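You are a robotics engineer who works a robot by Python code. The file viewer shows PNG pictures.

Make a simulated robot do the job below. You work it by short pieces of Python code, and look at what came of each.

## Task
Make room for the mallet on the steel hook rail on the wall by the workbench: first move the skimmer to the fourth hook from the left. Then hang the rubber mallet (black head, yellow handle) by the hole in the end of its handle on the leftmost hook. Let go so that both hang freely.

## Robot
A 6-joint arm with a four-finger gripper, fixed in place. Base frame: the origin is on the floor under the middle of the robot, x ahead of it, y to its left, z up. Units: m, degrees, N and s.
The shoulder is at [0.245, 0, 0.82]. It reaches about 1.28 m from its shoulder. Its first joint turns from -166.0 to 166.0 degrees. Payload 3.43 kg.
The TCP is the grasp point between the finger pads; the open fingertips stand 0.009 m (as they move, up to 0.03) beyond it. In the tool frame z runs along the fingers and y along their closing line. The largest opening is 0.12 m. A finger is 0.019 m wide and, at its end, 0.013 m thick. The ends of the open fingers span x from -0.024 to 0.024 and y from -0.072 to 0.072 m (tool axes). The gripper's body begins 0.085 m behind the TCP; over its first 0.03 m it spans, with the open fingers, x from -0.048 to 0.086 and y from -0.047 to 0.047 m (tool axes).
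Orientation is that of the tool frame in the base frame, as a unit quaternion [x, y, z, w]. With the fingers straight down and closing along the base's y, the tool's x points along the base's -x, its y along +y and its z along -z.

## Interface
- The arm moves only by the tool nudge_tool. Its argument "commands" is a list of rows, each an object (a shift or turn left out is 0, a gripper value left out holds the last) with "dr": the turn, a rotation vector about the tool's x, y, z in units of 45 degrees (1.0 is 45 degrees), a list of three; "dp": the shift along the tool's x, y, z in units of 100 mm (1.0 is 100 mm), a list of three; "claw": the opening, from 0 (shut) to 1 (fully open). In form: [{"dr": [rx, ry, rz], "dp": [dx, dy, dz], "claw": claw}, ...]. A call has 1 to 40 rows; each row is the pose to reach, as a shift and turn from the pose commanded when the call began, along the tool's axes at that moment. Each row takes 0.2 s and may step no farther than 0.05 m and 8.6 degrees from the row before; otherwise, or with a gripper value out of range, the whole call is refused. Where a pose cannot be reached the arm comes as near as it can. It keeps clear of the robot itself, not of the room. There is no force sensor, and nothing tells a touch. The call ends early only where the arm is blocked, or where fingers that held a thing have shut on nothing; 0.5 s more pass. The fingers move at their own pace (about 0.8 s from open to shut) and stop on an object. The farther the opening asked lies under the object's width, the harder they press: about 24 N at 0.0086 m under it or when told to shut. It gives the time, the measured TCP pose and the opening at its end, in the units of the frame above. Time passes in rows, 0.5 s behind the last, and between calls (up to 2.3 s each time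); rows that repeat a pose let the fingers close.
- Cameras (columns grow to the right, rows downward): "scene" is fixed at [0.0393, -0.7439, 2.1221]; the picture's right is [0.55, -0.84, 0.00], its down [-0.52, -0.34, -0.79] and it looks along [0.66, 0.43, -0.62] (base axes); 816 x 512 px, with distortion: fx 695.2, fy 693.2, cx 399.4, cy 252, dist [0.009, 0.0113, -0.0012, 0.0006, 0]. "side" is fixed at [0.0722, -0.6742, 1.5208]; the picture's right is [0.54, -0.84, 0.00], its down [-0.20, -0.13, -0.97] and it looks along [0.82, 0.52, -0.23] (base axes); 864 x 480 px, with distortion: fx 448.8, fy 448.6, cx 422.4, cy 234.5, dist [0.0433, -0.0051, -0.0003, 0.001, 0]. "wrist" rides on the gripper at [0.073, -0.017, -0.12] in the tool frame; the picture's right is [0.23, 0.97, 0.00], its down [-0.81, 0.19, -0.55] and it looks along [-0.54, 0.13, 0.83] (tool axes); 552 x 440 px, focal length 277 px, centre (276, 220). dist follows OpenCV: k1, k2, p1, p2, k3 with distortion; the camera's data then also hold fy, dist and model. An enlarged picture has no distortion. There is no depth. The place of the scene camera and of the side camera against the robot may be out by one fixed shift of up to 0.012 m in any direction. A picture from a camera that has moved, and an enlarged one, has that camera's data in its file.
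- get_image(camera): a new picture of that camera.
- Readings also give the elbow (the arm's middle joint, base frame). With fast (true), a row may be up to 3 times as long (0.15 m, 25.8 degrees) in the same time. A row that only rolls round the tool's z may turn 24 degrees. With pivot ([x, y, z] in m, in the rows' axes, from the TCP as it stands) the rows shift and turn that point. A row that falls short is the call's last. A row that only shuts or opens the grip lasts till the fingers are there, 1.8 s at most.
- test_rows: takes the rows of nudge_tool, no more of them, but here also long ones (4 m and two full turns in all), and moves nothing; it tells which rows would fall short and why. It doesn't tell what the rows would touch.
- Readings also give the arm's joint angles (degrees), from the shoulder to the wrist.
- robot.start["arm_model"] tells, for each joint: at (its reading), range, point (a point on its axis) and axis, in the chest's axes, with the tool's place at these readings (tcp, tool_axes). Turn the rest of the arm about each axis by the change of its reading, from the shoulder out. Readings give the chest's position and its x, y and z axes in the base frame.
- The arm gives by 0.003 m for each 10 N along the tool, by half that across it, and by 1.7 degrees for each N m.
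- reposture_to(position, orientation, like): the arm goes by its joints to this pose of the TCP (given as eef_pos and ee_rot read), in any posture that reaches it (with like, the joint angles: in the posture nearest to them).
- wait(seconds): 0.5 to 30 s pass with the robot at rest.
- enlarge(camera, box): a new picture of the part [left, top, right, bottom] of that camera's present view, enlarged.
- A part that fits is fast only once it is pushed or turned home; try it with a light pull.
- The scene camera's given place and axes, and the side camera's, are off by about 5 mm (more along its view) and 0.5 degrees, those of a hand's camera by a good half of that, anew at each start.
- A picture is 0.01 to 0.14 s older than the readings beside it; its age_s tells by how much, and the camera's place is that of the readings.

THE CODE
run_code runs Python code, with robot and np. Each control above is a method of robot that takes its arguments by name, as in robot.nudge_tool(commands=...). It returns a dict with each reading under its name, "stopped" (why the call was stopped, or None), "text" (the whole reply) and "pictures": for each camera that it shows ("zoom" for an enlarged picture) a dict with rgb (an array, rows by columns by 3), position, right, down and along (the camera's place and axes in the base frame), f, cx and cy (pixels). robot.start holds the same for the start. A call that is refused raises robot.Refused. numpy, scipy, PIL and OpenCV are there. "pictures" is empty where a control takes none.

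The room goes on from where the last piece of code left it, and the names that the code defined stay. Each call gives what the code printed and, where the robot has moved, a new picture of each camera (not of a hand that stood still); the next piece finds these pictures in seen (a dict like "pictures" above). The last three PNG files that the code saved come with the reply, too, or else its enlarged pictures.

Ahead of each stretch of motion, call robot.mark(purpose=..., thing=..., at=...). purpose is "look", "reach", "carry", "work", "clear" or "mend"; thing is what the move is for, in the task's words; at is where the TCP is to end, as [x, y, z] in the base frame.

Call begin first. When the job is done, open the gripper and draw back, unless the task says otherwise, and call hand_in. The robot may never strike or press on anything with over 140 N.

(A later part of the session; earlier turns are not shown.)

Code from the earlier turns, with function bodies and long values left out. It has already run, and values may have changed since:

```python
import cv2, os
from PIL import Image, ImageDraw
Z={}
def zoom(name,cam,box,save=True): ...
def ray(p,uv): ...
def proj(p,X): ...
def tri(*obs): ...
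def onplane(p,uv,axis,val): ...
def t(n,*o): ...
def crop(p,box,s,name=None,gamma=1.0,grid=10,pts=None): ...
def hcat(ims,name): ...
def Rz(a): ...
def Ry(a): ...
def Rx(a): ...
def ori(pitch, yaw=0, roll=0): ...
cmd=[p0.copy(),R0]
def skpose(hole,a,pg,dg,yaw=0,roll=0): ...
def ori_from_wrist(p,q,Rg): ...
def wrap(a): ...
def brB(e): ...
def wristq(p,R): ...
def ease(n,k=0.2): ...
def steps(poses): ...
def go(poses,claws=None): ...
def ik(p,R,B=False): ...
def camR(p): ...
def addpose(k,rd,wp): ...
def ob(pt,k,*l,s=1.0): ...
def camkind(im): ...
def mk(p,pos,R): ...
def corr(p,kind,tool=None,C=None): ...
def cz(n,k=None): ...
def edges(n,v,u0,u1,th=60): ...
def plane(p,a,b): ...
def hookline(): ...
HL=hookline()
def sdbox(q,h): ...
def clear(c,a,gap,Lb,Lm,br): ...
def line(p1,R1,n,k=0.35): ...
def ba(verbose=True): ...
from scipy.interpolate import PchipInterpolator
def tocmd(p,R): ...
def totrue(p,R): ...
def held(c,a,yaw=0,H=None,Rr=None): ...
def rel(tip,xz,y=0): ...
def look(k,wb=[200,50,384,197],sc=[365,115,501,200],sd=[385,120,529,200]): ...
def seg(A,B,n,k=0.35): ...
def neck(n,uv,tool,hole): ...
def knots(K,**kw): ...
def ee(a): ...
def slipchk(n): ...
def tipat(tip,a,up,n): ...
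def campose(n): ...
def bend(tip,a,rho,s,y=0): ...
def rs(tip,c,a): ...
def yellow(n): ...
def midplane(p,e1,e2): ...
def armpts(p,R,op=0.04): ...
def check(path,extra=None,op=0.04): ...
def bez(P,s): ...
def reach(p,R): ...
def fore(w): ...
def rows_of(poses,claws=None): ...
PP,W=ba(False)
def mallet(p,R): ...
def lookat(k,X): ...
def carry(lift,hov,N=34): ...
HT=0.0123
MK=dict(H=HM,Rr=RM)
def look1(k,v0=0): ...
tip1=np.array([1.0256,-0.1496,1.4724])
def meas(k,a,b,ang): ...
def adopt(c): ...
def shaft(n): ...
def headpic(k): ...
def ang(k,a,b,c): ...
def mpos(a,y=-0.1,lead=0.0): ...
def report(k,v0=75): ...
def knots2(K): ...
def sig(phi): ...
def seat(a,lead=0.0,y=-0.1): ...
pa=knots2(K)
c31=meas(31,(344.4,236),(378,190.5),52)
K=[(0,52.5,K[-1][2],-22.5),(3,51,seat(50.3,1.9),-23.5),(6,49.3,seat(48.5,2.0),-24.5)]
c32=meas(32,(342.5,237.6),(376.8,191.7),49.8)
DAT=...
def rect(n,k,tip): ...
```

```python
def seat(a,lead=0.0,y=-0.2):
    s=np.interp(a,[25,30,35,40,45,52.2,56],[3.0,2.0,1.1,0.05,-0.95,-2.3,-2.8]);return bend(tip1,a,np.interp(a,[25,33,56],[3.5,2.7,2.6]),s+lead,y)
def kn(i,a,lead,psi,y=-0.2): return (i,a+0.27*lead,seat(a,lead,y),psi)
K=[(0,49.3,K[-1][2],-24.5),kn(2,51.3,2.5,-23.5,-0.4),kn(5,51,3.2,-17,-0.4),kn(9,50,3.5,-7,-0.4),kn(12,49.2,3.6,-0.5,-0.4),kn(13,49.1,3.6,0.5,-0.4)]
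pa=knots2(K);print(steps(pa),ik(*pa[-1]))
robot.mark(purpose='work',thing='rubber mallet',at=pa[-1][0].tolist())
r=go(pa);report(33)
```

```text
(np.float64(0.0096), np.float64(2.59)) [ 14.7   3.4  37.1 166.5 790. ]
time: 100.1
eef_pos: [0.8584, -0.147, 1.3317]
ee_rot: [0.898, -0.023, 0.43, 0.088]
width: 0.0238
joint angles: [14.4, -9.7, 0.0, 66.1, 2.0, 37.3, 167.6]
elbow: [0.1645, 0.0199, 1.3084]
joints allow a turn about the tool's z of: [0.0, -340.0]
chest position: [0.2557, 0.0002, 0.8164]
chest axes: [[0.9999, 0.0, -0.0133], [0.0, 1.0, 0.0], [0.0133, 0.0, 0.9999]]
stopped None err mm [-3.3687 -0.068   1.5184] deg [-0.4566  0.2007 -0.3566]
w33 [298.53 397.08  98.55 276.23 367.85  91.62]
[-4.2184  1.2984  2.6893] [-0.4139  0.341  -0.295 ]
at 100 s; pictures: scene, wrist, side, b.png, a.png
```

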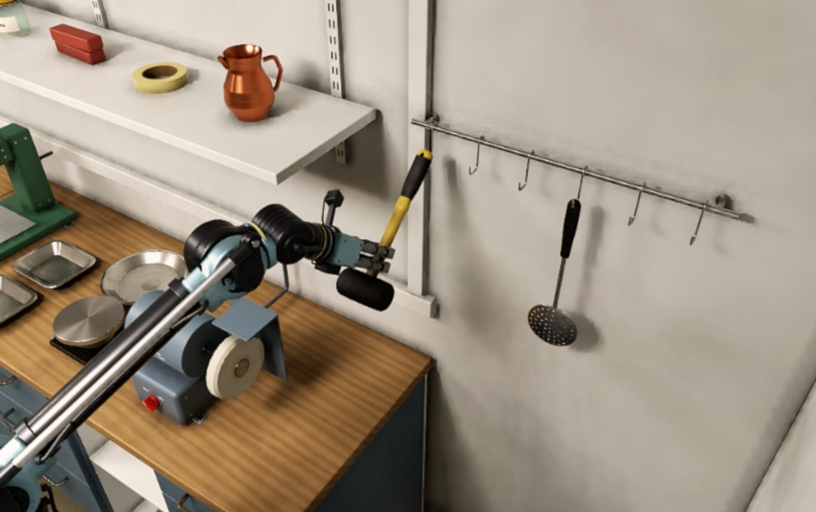

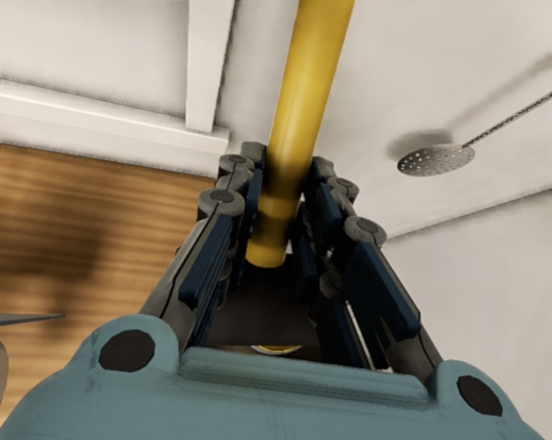

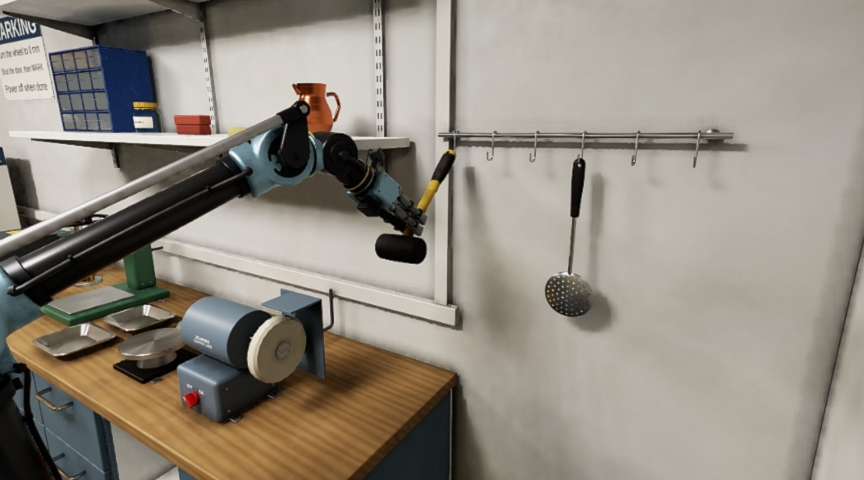

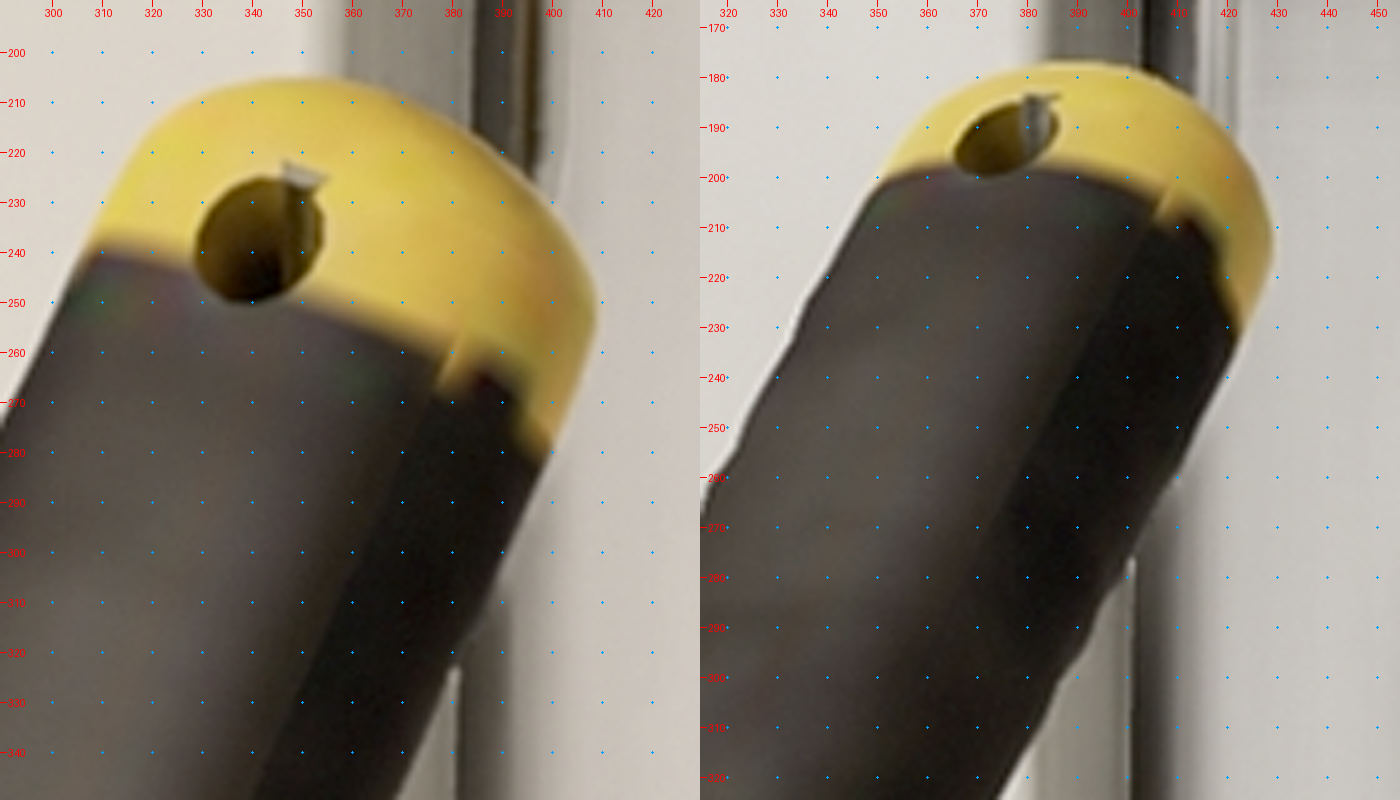

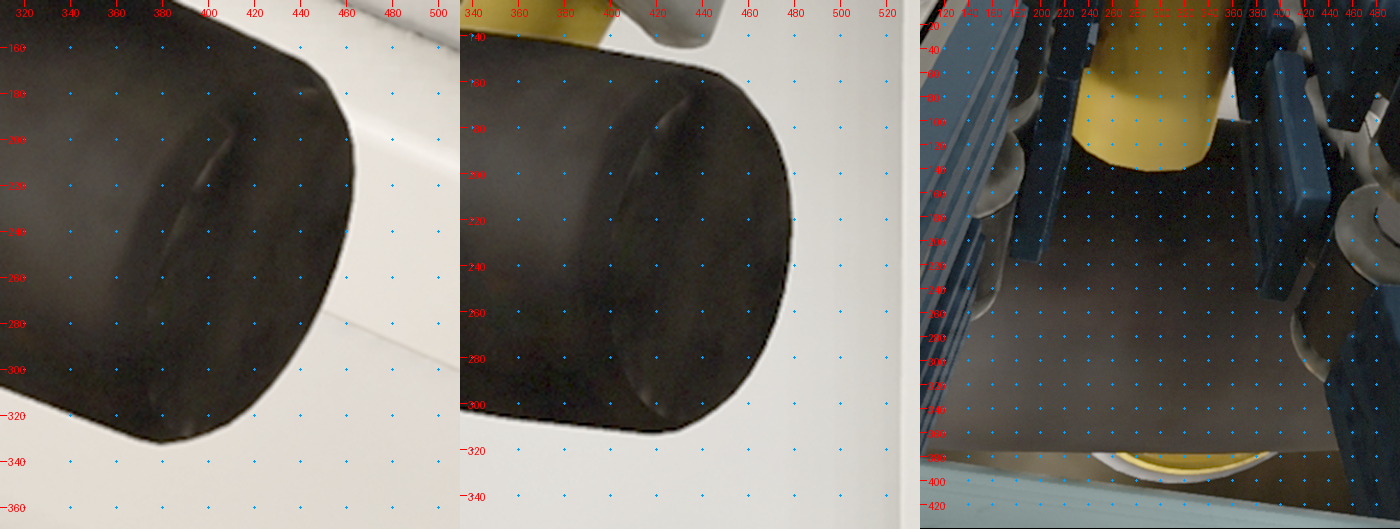

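```python
c33=meas(33,(341.4,237.8),(375.8,192.4),49.5)
ang(33,(420,252),(440,234),c33)
```

```text
mid [  3.7   1.1 -13. ] [0.1, 0.1] aim [  6.4  -0.4 -15.9] rho 2.8 s -2.1 y 1.1
angle 49.56 [0.2095 0.0517 0.1786] [0.6, 0.6]
at 100 s; pictures: none, as the robot has not moved
```

```python
K=[(0,)+K[-1][1:],kn(2,49,3.8,-2.5,-1.2),kn(6,48.1,4.0,-12.5,-1.4),kn(11,46.8,4.3,-25,-1.4),kn(14,46.2,4.5,-30,-1.4)]
pa=knots2(K);print(steps(pa),ik(*pa[-1]))
r=go(pa);report(34)
```

```text
(np.float64(0.0101), np.float64(2.72)) [ 30.5  36.7  41.1 102.  819.3]
time: 103.3
eef_pos: [0.8865, -0.2551, 1.3402]
ee_rot: [0.847, 0.23, 0.456, 0.145]
width: 0.0238
joint angles: [30.5, -2.9, 0.0, 68.2, 36.9, 41.5, 102.1]
elbow: [0.2255, 0.0138, 1.3167]
joints allow a turn about the tool's z of: [70.0, -270.0]
chest position: [0.2558, 0.0002, 0.8164]
chest axes: [[0.9999, 0.0, -0.0135], [0.0, 1.0, -0.0001], [0.0135, 0.0001, 0.9999]]
stopped None err mm [-2.6532  1.0668  0.233 ] deg [0.3987 0.2116 0.2592]
w34 [300.45 399.33  98.87 277.35 369.45  92.1 ]
[-2.7323  1.8906  1.5703] [0.3868 0.174  0.1471]
at 103 s; pictures: scene, wrist, side, b.png, a.png
```

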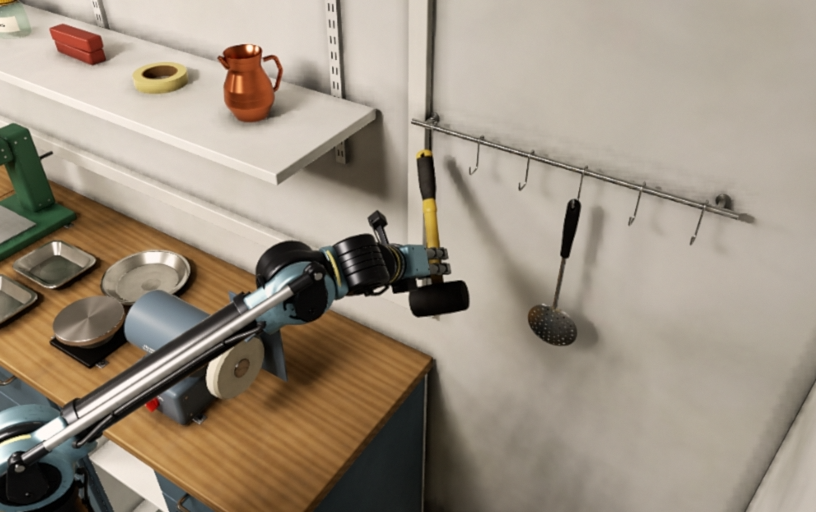

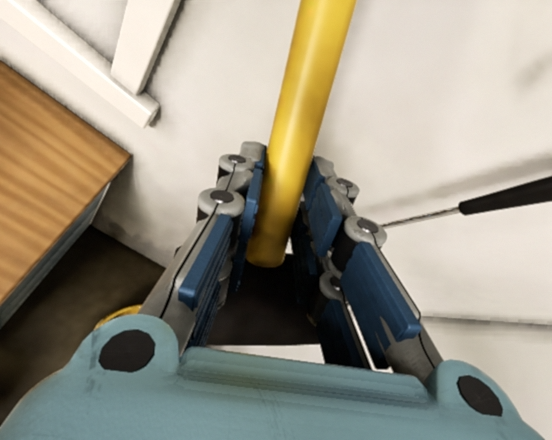

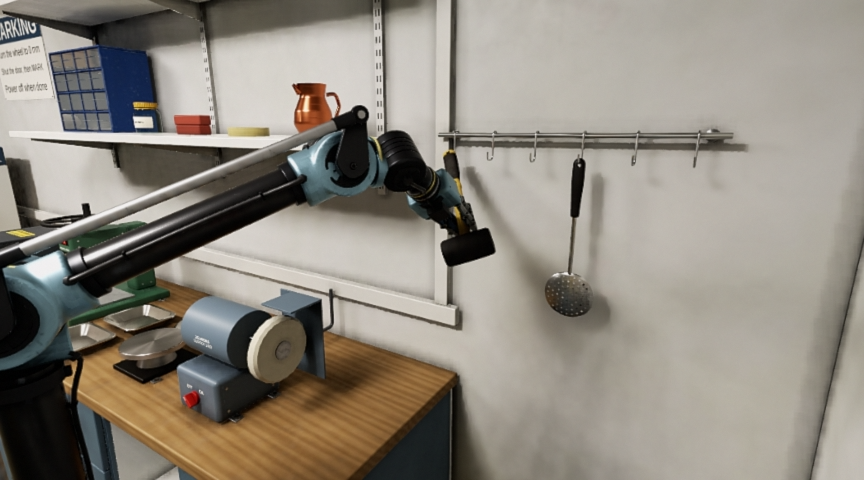

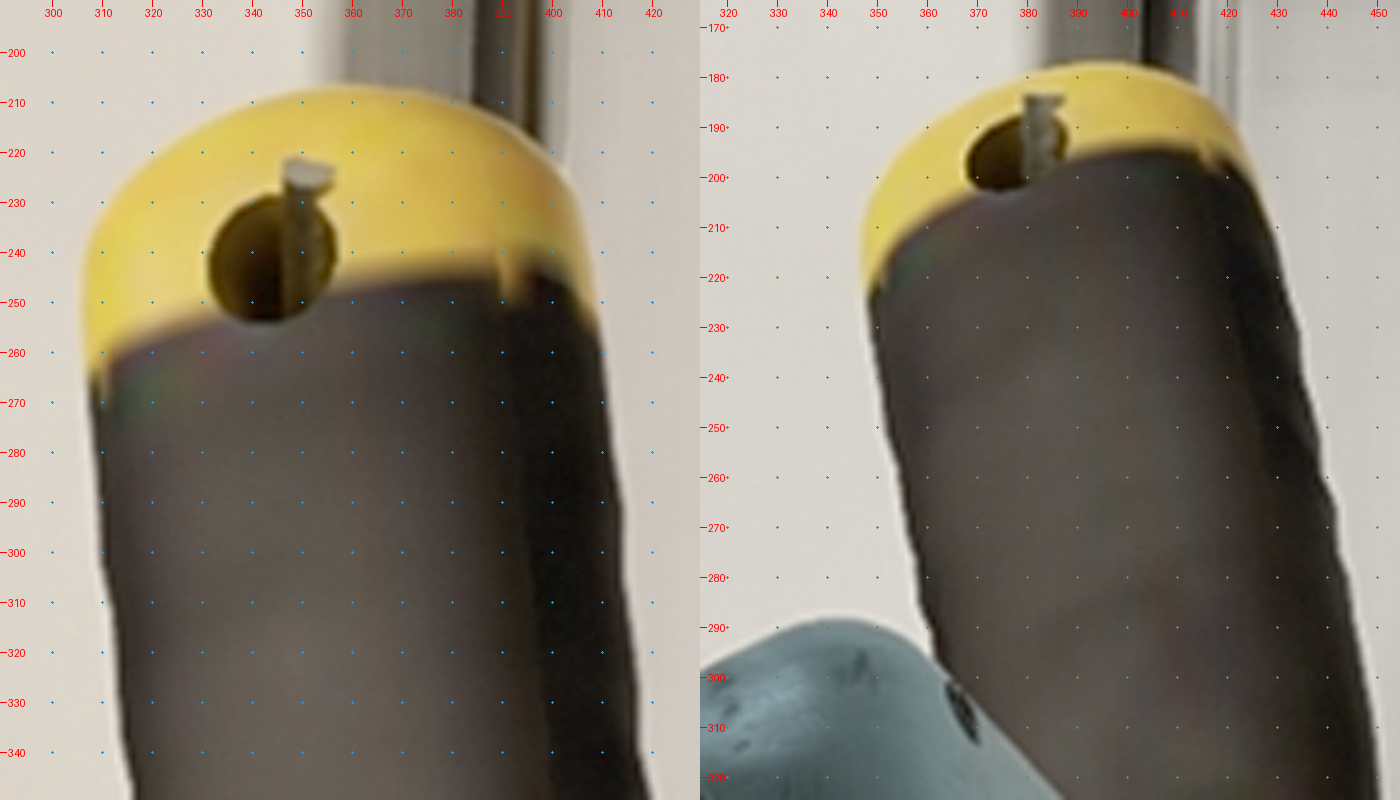

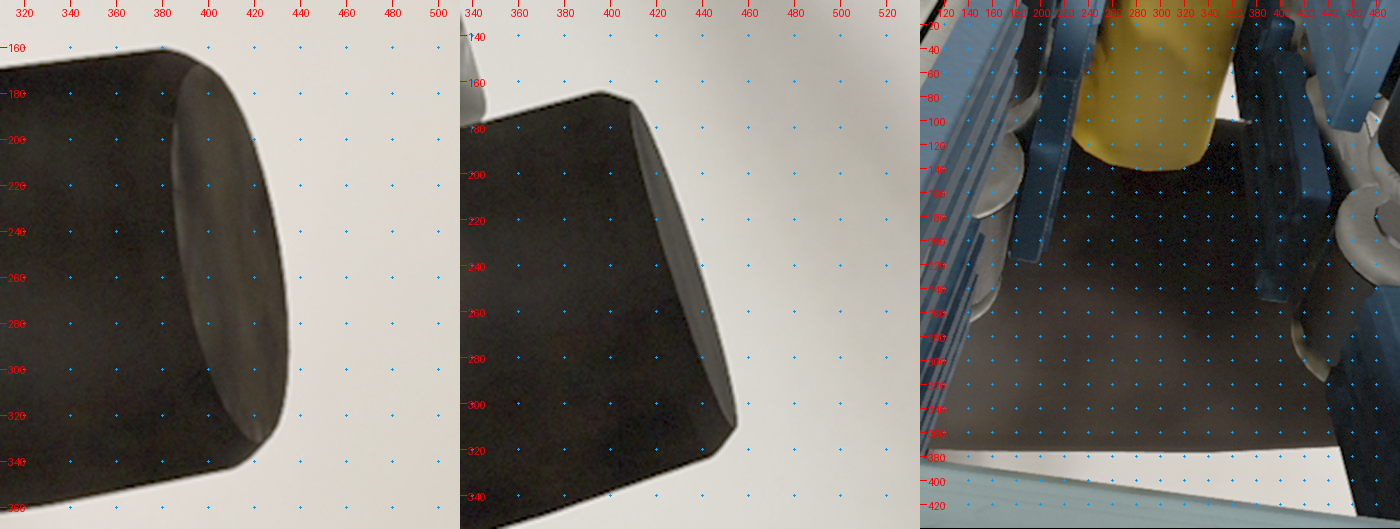

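```python
c34=meas(34,(344,241.3),(377.8,195.2),46.2)
ang(34,(410,250),(432.5,240),c34)
K=[(0,)+K[-1][1:],kn(2,45.8,4.6,-27,-1.6),kn(6,44.3,4.8,-17,-1.9),kn(11,42.3,5.0,-4.5,-2.0),kn(14,41.5,5.0,0.5,-2.0)]
pa=knots2(K);print(steps(pa),ik(*pa[-1]))
r=go(pa);report(35)
```

```text
mid [  4.3   0.3 -13.7] [0.1, 0.1] aim [  7.6  -1.4 -17. ] rho 2.7 s -1.3 y 0.3
angle 45.62 [0.1527 0.182  0.1494] [0.0, 0.0]
(np.float64(0.0101), np.float64(2.74)) [ 14.8   6.3  30.2 165.2 752.2]
time: 106.6
eef_pos: [0.876, -0.1486, 1.3096]
ee_rot: [0.87, -0.027, 0.484, 0.088]
width: 0.0231
joint angles: [14.4, -11.4, 0.0, 72.1, 4.2, 30.3, 166.8]
elbow: [0.1502, 0.0239, 1.3086]
joints allow a turn about the tool's z of: [0.0, -340.0]
chest position: [0.2555, 0.0001, 0.8165]
chest axes: [[0.9999, 0.0, -0.013], [0.0, 1.0, 0.0001], [0.013, -0.0001, 0.9999]]
stopped None err mm [-5.3242 -0.0318  2.1363] deg [-0.6386  0.4377 -0.3768]
w35 [297.62 396.98  99.35 275.73 368.07  92.33]
[-6.1555  0.1165  2.7608] [-0.6287  0.4201 -0.3313]
at 107 s; pictures: scene, wrist, side, b.png, a.png
```

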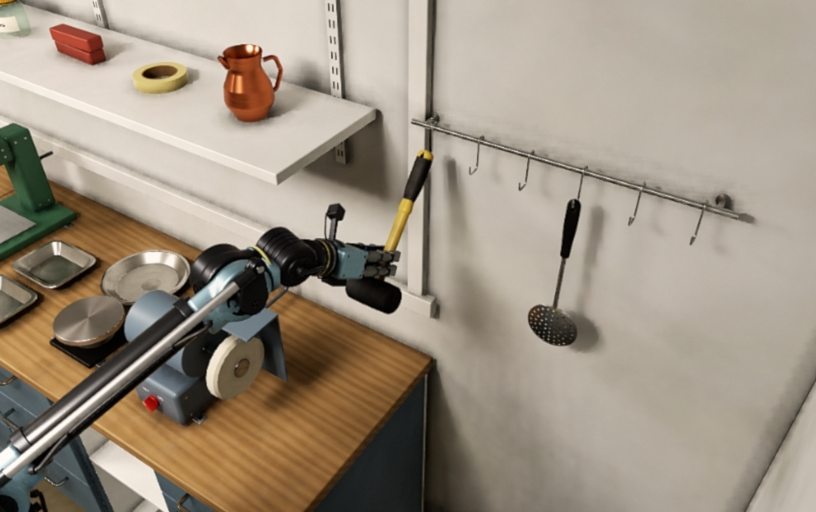

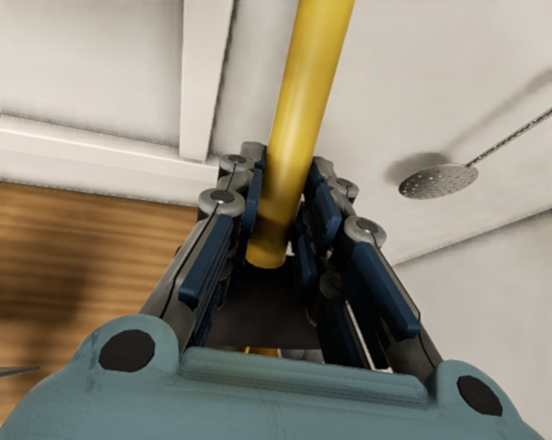

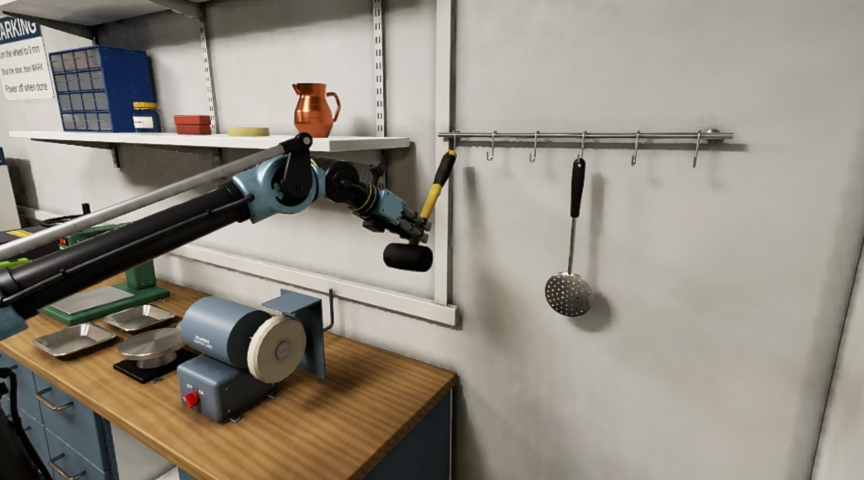

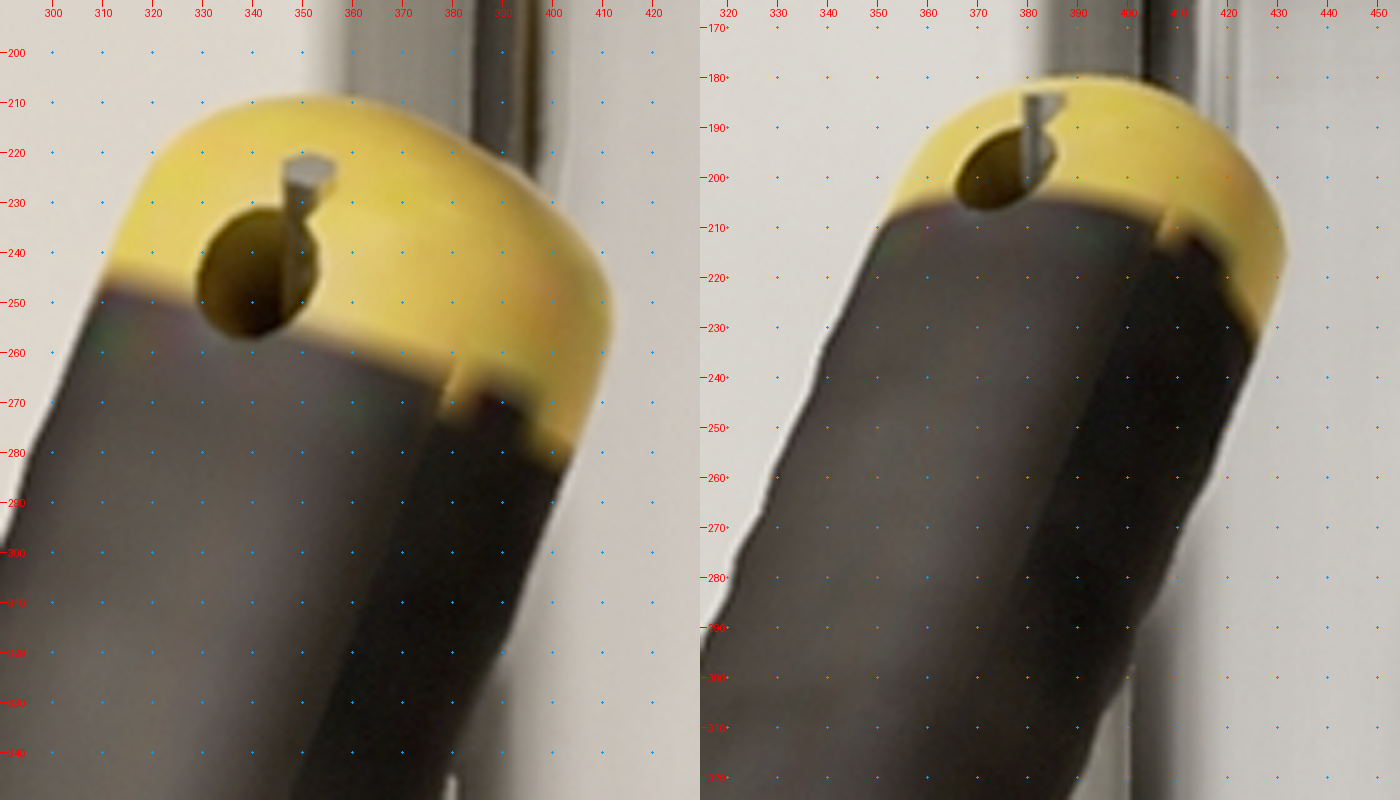

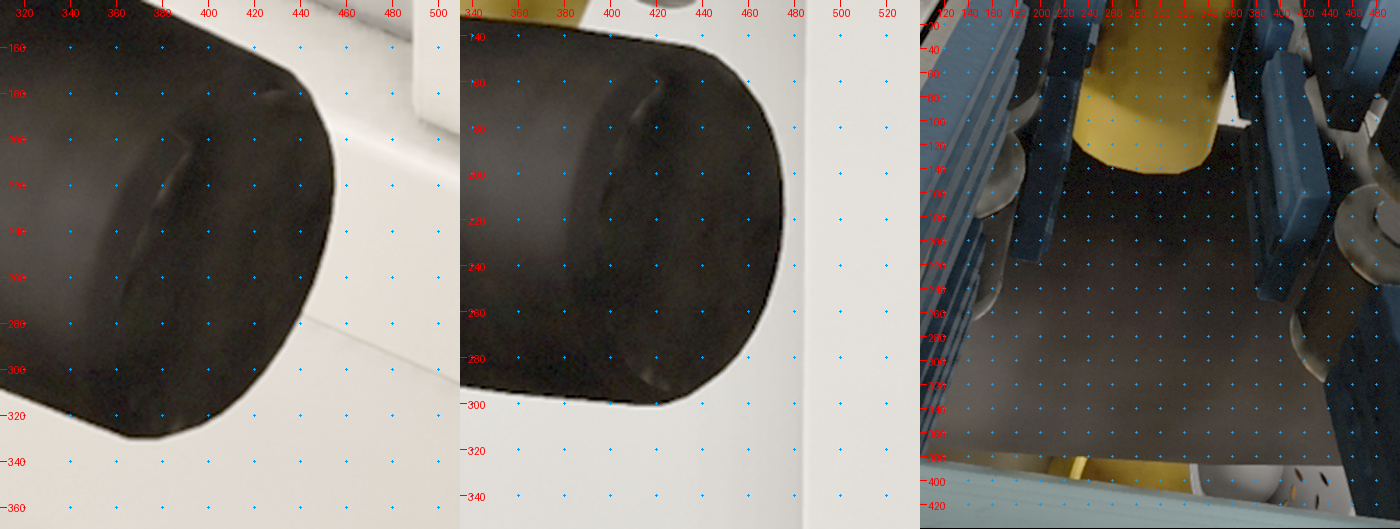

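```python
try:
    print(meas(35,(341,244.3),(375.7,198.4),42.5))
except Exception as e:
    print('err',e)
print(K)
print(MK)
```

```text
mid [  4.8   1.1 -14.3] [0.1, 0.1] aim [  9.   -2.  -17.9] rho 2.7 s -0.8 y 1.1
[ 1.0304 -0.1485  1.4581]
[(0, 47.415000000000006, array([ 1.0332, -0.151 ,  1.4554]), -30), (2, 47.041999999999994, array([ 1.0333, -0.1512,  1.4552]), -27), (6, 45.596, array([ 1.0338, -0.1515,  1.4549]), -17), (11, 43.65, array([ 1.0344, -0.1516,  1.4545]), -4.5), (14, 42.85, array([ 1.0346, -0.1516,  1.4545]), 0.5)]
{'H': array([0.2049, 0.0004, 0.0575]), 'Rr': Rotation.from_matrix(array([[-0.1976, -0.17  ,  0.9654],
                            [ 0.0395, -0.9854, -0.1655],
                            [ 0.9795,  0.0055,  0.2015]]))}
at 107 s; pictures: none, as the robot has not moved
```

```python
report(35)
for c in ['scene','side']:
    r_=robot.get_image(camera=c)
    from PIL import Image
    if c=='side': Image.fromarray(r_['pictures'][c]['rgb']).save('c.png')
```

```text
w35 [297.65 396.98  99.33 275.71 368.06  92.35]
[-6.1555  0.1165  2.7608] [-0.6287  0.4201 -0.3313]
at 107 s; pictures: b.png, a.png, c.png
```

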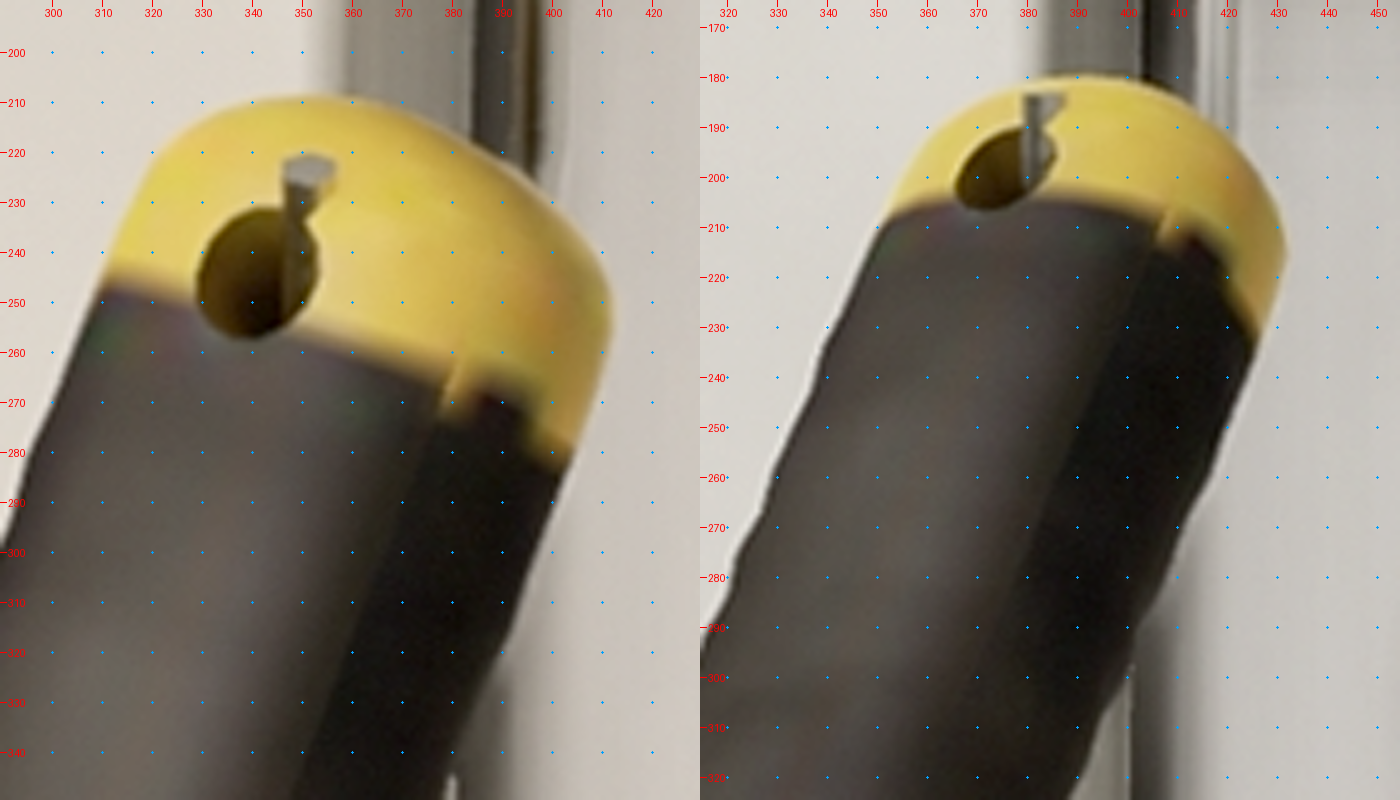

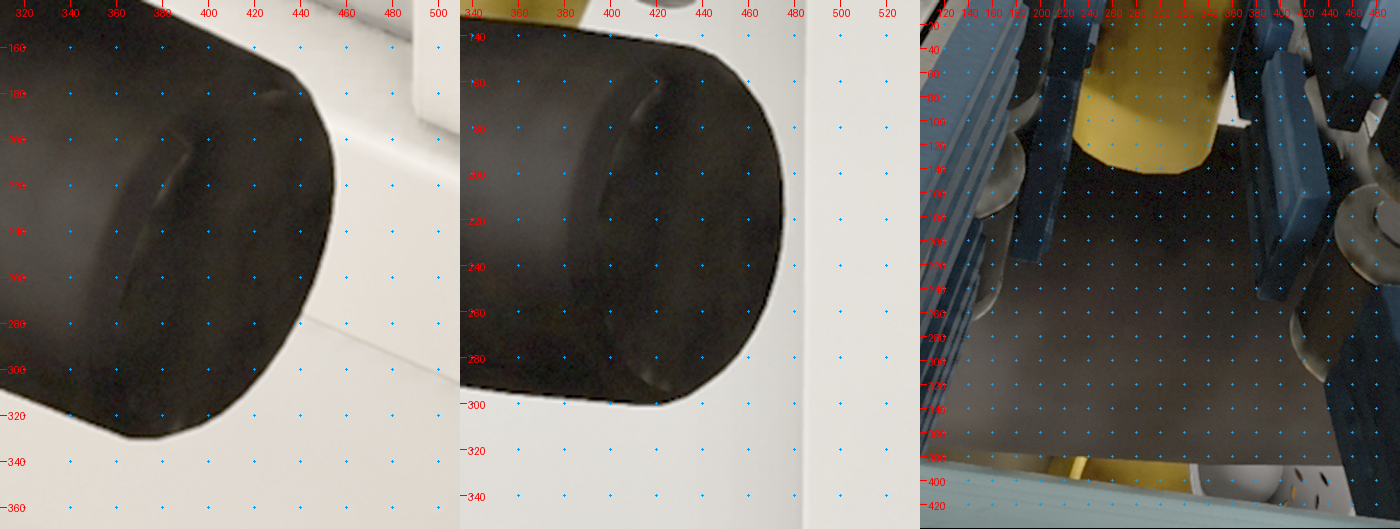

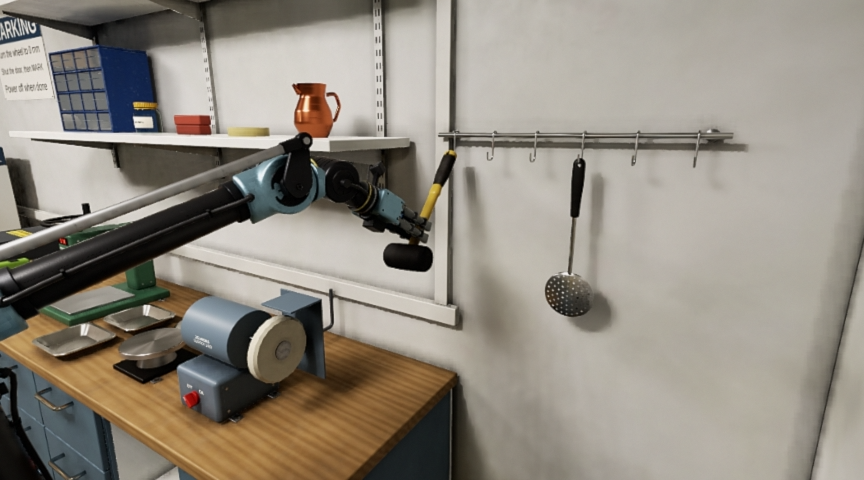

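```python
K=[(0,)+K[-1][1:],kn(2,41.5,5,-2.5,-1.8),kn(6,40.5,5,-12.5,-1.6),kn(11,39,5,-25,-1.5),kn(14,38,5,-30,-1.5)]
P=knots2(K)
robot.mark(purpose='work',thing='rubber mallet',at=P[-1][0].tolist())
r=go(P); report(36)
```

```text
time: 109.8
eef_pos: [0.9047, -0.2545, 1.3216]
ee_rot: [0.815, 0.218, 0.512, 0.162]
width: 0.0235
joint angles: [30.1, -4.5, 0.0, 74.8, 45.7, 36.1, 95.8]
elbow: [0.2127, 0.0234, 1.3184]
joints allow a turn about the tool's z of: [70.0, -270.0]
chest position: [0.2557, 0.0002, 0.8164]
chest axes: [[0.9999, 0.0, -0.0133], [0.0, 1.0, 0.0], [0.0133, 0.0, 0.9999]]
stopped None err mm [-4.1189  1.7999  2.3015] deg [0.3025 0.5128 0.0154]
w36 [300.68 400.52  99.84 277.59 370.56  92.97]
[-4.9195  2.1851  2.273 ] [0.3034 0.482  0.0283]
at 110 s; pictures: scene, wrist, side, b.png, a.png
```

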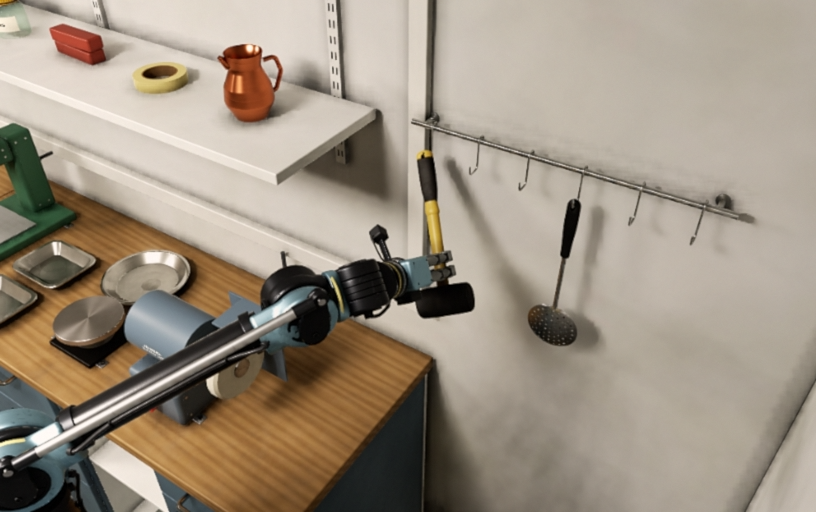

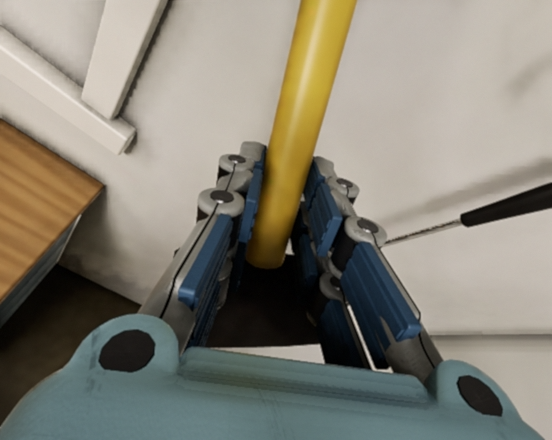

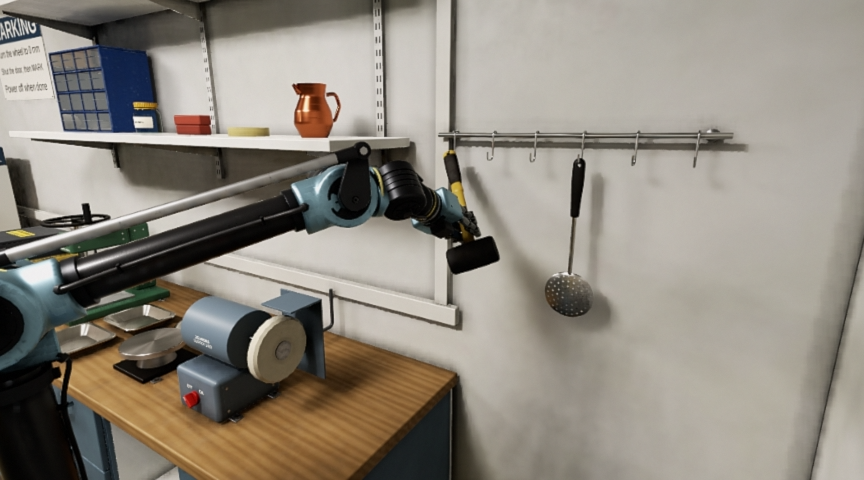

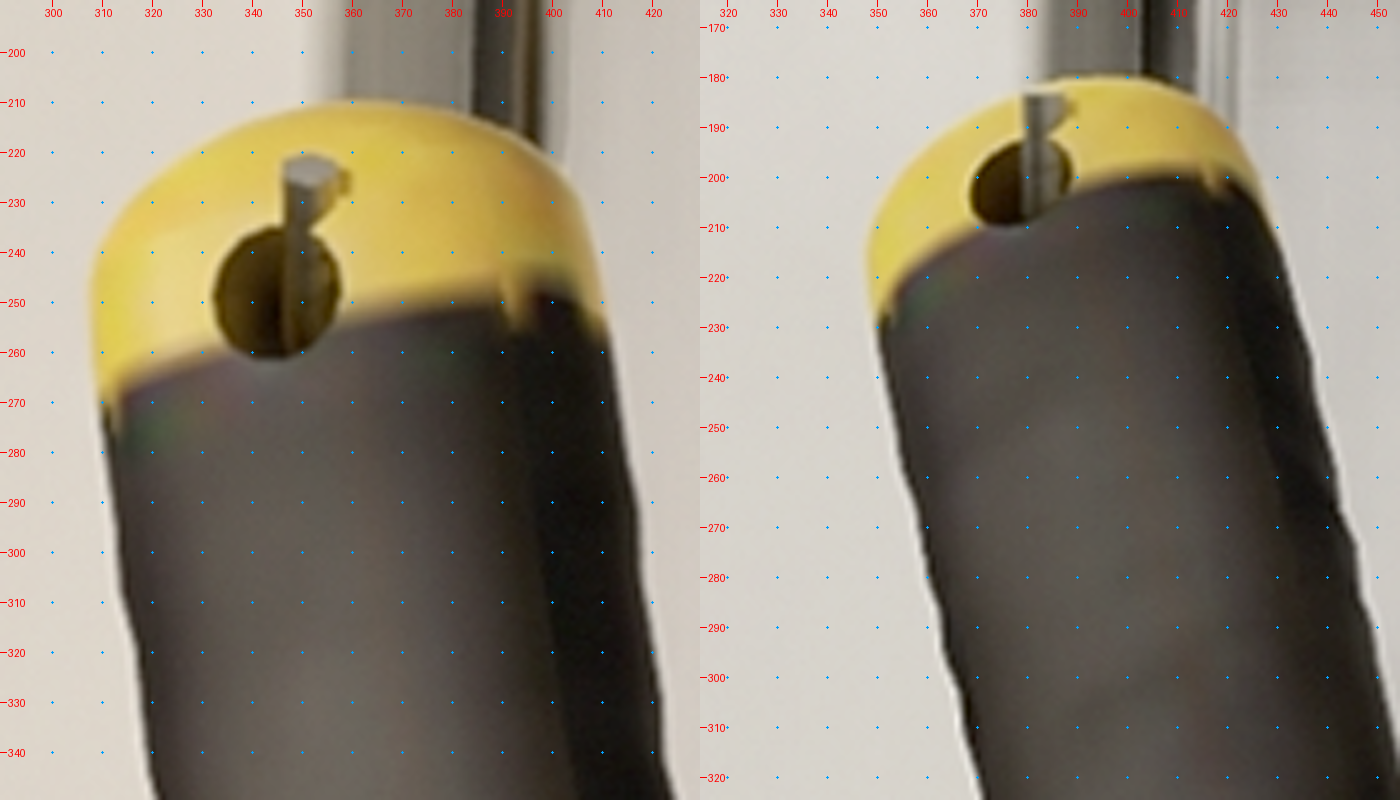

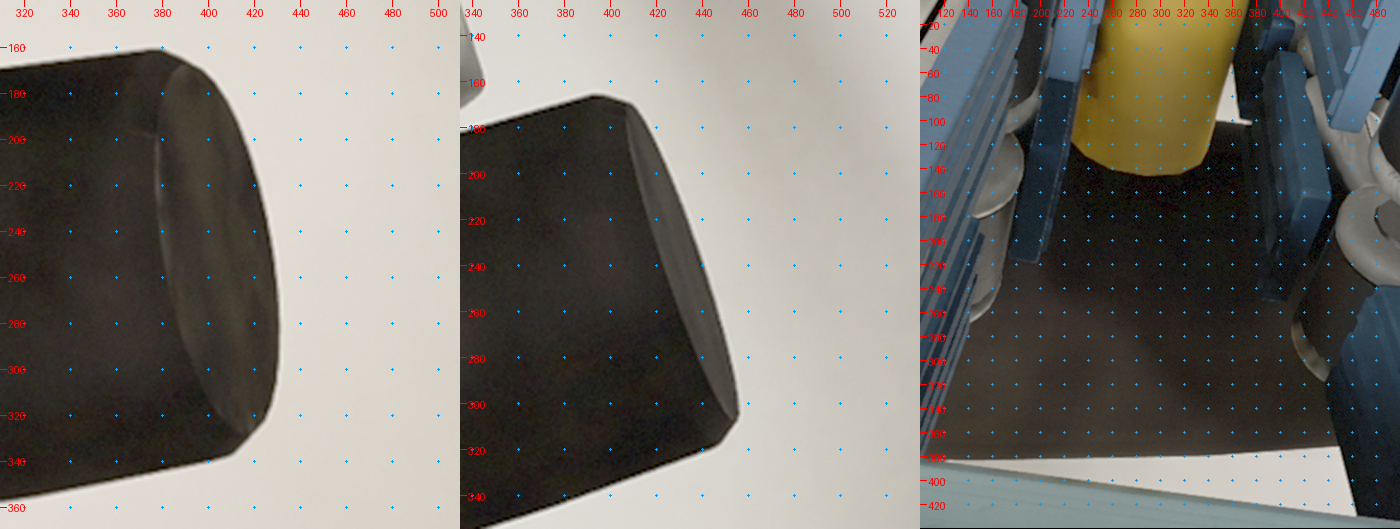

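```python
c36=meas(36,(345.2,248.3),(378.7,201.3),39)
# look at the IK for the end swing in several psi
for psi in (0,-5,-10,-15,-20,-30):
    print('psi',psi)
    for a in (35,25,20,15,10,5,0):
        R=Ry(a)*Rx(psi)*MK['Rr']; c=rel(tip1,(13,-19)); p,Rc=tocmd(c-R.apply(MK['H']),R)
        print('  ',a,ik(p,Rc),ik(p,Rc,True))
print(ik(*cmd),ik(*cmd,True))
```

```text
mid [  5.5  -0.2 -14.8] [0.0, 0.0] aim [  9.9  -1.5 -18.3] rho 2.6 s -0.1 y -0.2
psi 0
   35 [ 14.5  10.1  22.6 162.8 717.6] [  14.5 -169.9  -22.6  -17.2  717.6]
   25 [ 13.9  18.3  13.  156.7 682.5] [  13.9 -161.7  -13.   -23.3  682.5]
   20 [ 13.6  27.7   8.4 148.4 670.1] [  13.6 -152.3   -8.4  -31.6  670.1]
   15 [ 13.1  55.    4.4 122.1 661.6] [  13.1 -125.    -4.4  -57.9  661.6]
   10 [ 12.7 127.7   4.   50.4 657.2] [  12.7  -52.3   -4.  -129.6  657.2]
   5 [ 12.2 160.7   7.8  18.3 657. ] [  12.2  -19.3   -7.8 -161.7  657. ]
   0 [ 11.7 171.1  12.4   8.9 661. ] [  11.7   -8.9  -12.4 -171.1  661. ]
psi -5
   35 [ 17.4  20.1  23.  147.6 718.8] [  17.4 -159.9  -23.   -32.4  718.8]
   25 [ 16.8  34.3  14.1 135.8 684. ] [  16.8 -145.7  -14.1  -44.2  684. ]
   20 [ 16.3  49.   10.2 122.3 671.9] [  16.3 -131.   -10.2  -57.7  671.9]
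   15 [ 15.8  76.5   7.5  95.8 663.6] [  15.8 -103.5   -7.5  -84.2  663.6]
   10 [ 15.2 115.4   7.5  57.9 659.4] [  15.2  -64.6   -7.5 -122.1  659.4]
   5 [ 14.6 143.4  10.2  30.9 659.4] [  14.6  -36.6  -10.2 -149.1  659.4]
   0 [ 14.1 158.   14.1  17.2 663.7] [  14.1  -22.   -14.1 -162.8  663.7]
psi -10
   35 [ 20.3  29.3  24.2 133.4 722.8] [  20.3 -150.7  -24.2  -46.6  722.8]
   25 [ 19.5  46.8  16.2 118.3 688.3] [  19.5 -133.2  -16.2  -61.7  688.3]
   20 [ 19.   62.1  13.  104.2 676.2] [  19.  -117.9  -13.   -75.8  676.2]
   15 [ 18.4  84.3  11.1  83.2 668. ] [ 18.4 -95.7 -11.1 -96.8 668. ]
   10 [ 17.7 110.6  11.1  58.  663.9] [  17.7  -69.4  -11.1 -122.   663.9]
   5 [ 17.1 132.9  13.   36.8 664. ] [  17.1  -47.1  -13.  -143.2  664. ]
   0 [ 16.4 148.   16.3  22.6 668.3] [  16.4  -32.   -16.3 -157.4  668.3]
psi -15
   35 [ 23.   37.1  25.9 120.5 729.5] [  23.  -142.9  -25.9  -59.5  729.5]
   25 [ 22.1  55.8  18.9 104.4 695.1] [  22.1 -124.2  -18.9  -75.6  695.1]
   20 [ 21.5  70.   16.2  91.5 683.1] [  21.5 -110.   -16.2  -88.5  683.1]
   15 [ 20.9  88.   14.7  74.8 674.9] [  20.9  -92.   -14.7 -105.2  674.9]
   10 [ 20.1 107.9  14.6  56.  670.7] [  20.1  -72.1  -14.6 -124.   670.7]
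   5 [ 19.4 126.1  16.1  38.9 670.7] [  19.4  -53.9  -16.1 -141.1  670.7]
   0 [ 18.7 140.3  18.8  25.7 674.8] [  18.7  -39.7  -18.8 -154.3  674.8]
psi -20
   35 [ 25.4  43.4  28.  109.2 738.6] [  25.4 -136.6  -28.   -70.8  738.6]
   25 [ 24.5  62.1  21.8  93.3 704.4] [  24.5 -117.9  -21.8  -86.7  704.4]
   20 [ 23.9  74.8  19.5  81.9 692.4] [  23.9 -105.2  -19.5  -98.1  692.4]
   15 [ 23.2  89.8  18.2  68.1 684.1] [  23.2  -90.2  -18.2 -111.9  684.1]
   10 [ 22.5 106.   18.1  53.1 679.7] [  22.5  -74.   -18.1 -126.9  679.7]
   5 [ 21.7 121.4  19.3  38.9 679.3] [  21.7  -58.6  -19.3 -141.1  679.3]
   0 [ 20.8 134.5  21.5  26.9 683.1] [  20.8  -45.5  -21.5 -153.1  683.1]
psi -30
   35 [ 29.7  52.3  32.9  90.4 763.9] [  29.7 -127.7  -32.9  -89.6  763.9]
   25 [ 28.8  69.5  27.8  76.2 729.8] [  28.8 -110.5  -27.8 -103.8  729.8]
   20 [ 28.2  79.9  26.1  67.2 717.4] [  28.2 -100.1  -26.1 -112.8  717.4]
   15 [ 27.5  91.4  25.   57.1 708.5] [  27.5  -88.6  -25.  -122.9  708.5]
   10 [ 26.7 103.4  24.8  46.3 703.3] [  26.7  -76.6  -24.8 -133.7  703.3]
   5 [ 25.8 115.2  25.5  35.7 701.9] [  25.8  -64.8  -25.5 -144.3  701.9]
   0 [ 24.9 126.1  27.1  25.9 704.3] [  24.9  -53.9  -27.1 -154.1  704.3]
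[ 30.3  46.4  35.8  94.9 781.4] [  30.3 -133.6  -35.8  -85.1  781.4]
at 110 s; pictures: none, as the robot has not moved
```

```python
K=[(0,)+K[-1][1:],kn(2,38,5,-27,-1.7),kn(6,37.1,5,-17,-1.9),kn(11,35.7,5,-4.5,-2.0),kn(14,35,5,0,-2.0)]
P=knots2(K)
print(ik(*P[-1]))
robot.mark(purpose='work',thing='rubber mallet',at=P[-1][0].tolist())
r=go(P); report(37)
```

```text
[ 14.9  10.1  23.9 162.4 722.6]
time: 113.0
eef_pos: [0.8969, -0.1501, 1.2919]
ee_rot: [0.841, -0.028, 0.532, 0.089]
width: 0.0235
joint angles: [14.4, -11.8, 0.0, 77.7, 6.9, 24.0, 165.1]
elbow: [0.1447, 0.0256, 1.3067]
joints allow a turn about the tool's z of: [10.0, -330.0]
chest position: [0.2557, 0.0001, 0.8165]
chest axes: [[0.9999, 0.0, -0.0133], [0.0, 1.0, 0.0001], [0.0133, -0.0001, 0.9999]]
stopped None err mm [-3.4989  0.3487  1.7032] deg [-0.6894  0.5219 -0.5454]
w37 [297.16 397.    99.84 275.12 368.15  93.03]
[-4.2863  0.198   2.4967] [-0.7374  0.3864 -0.5558]
at 113 s; pictures: scene, wrist, side, b.png, a.png
```

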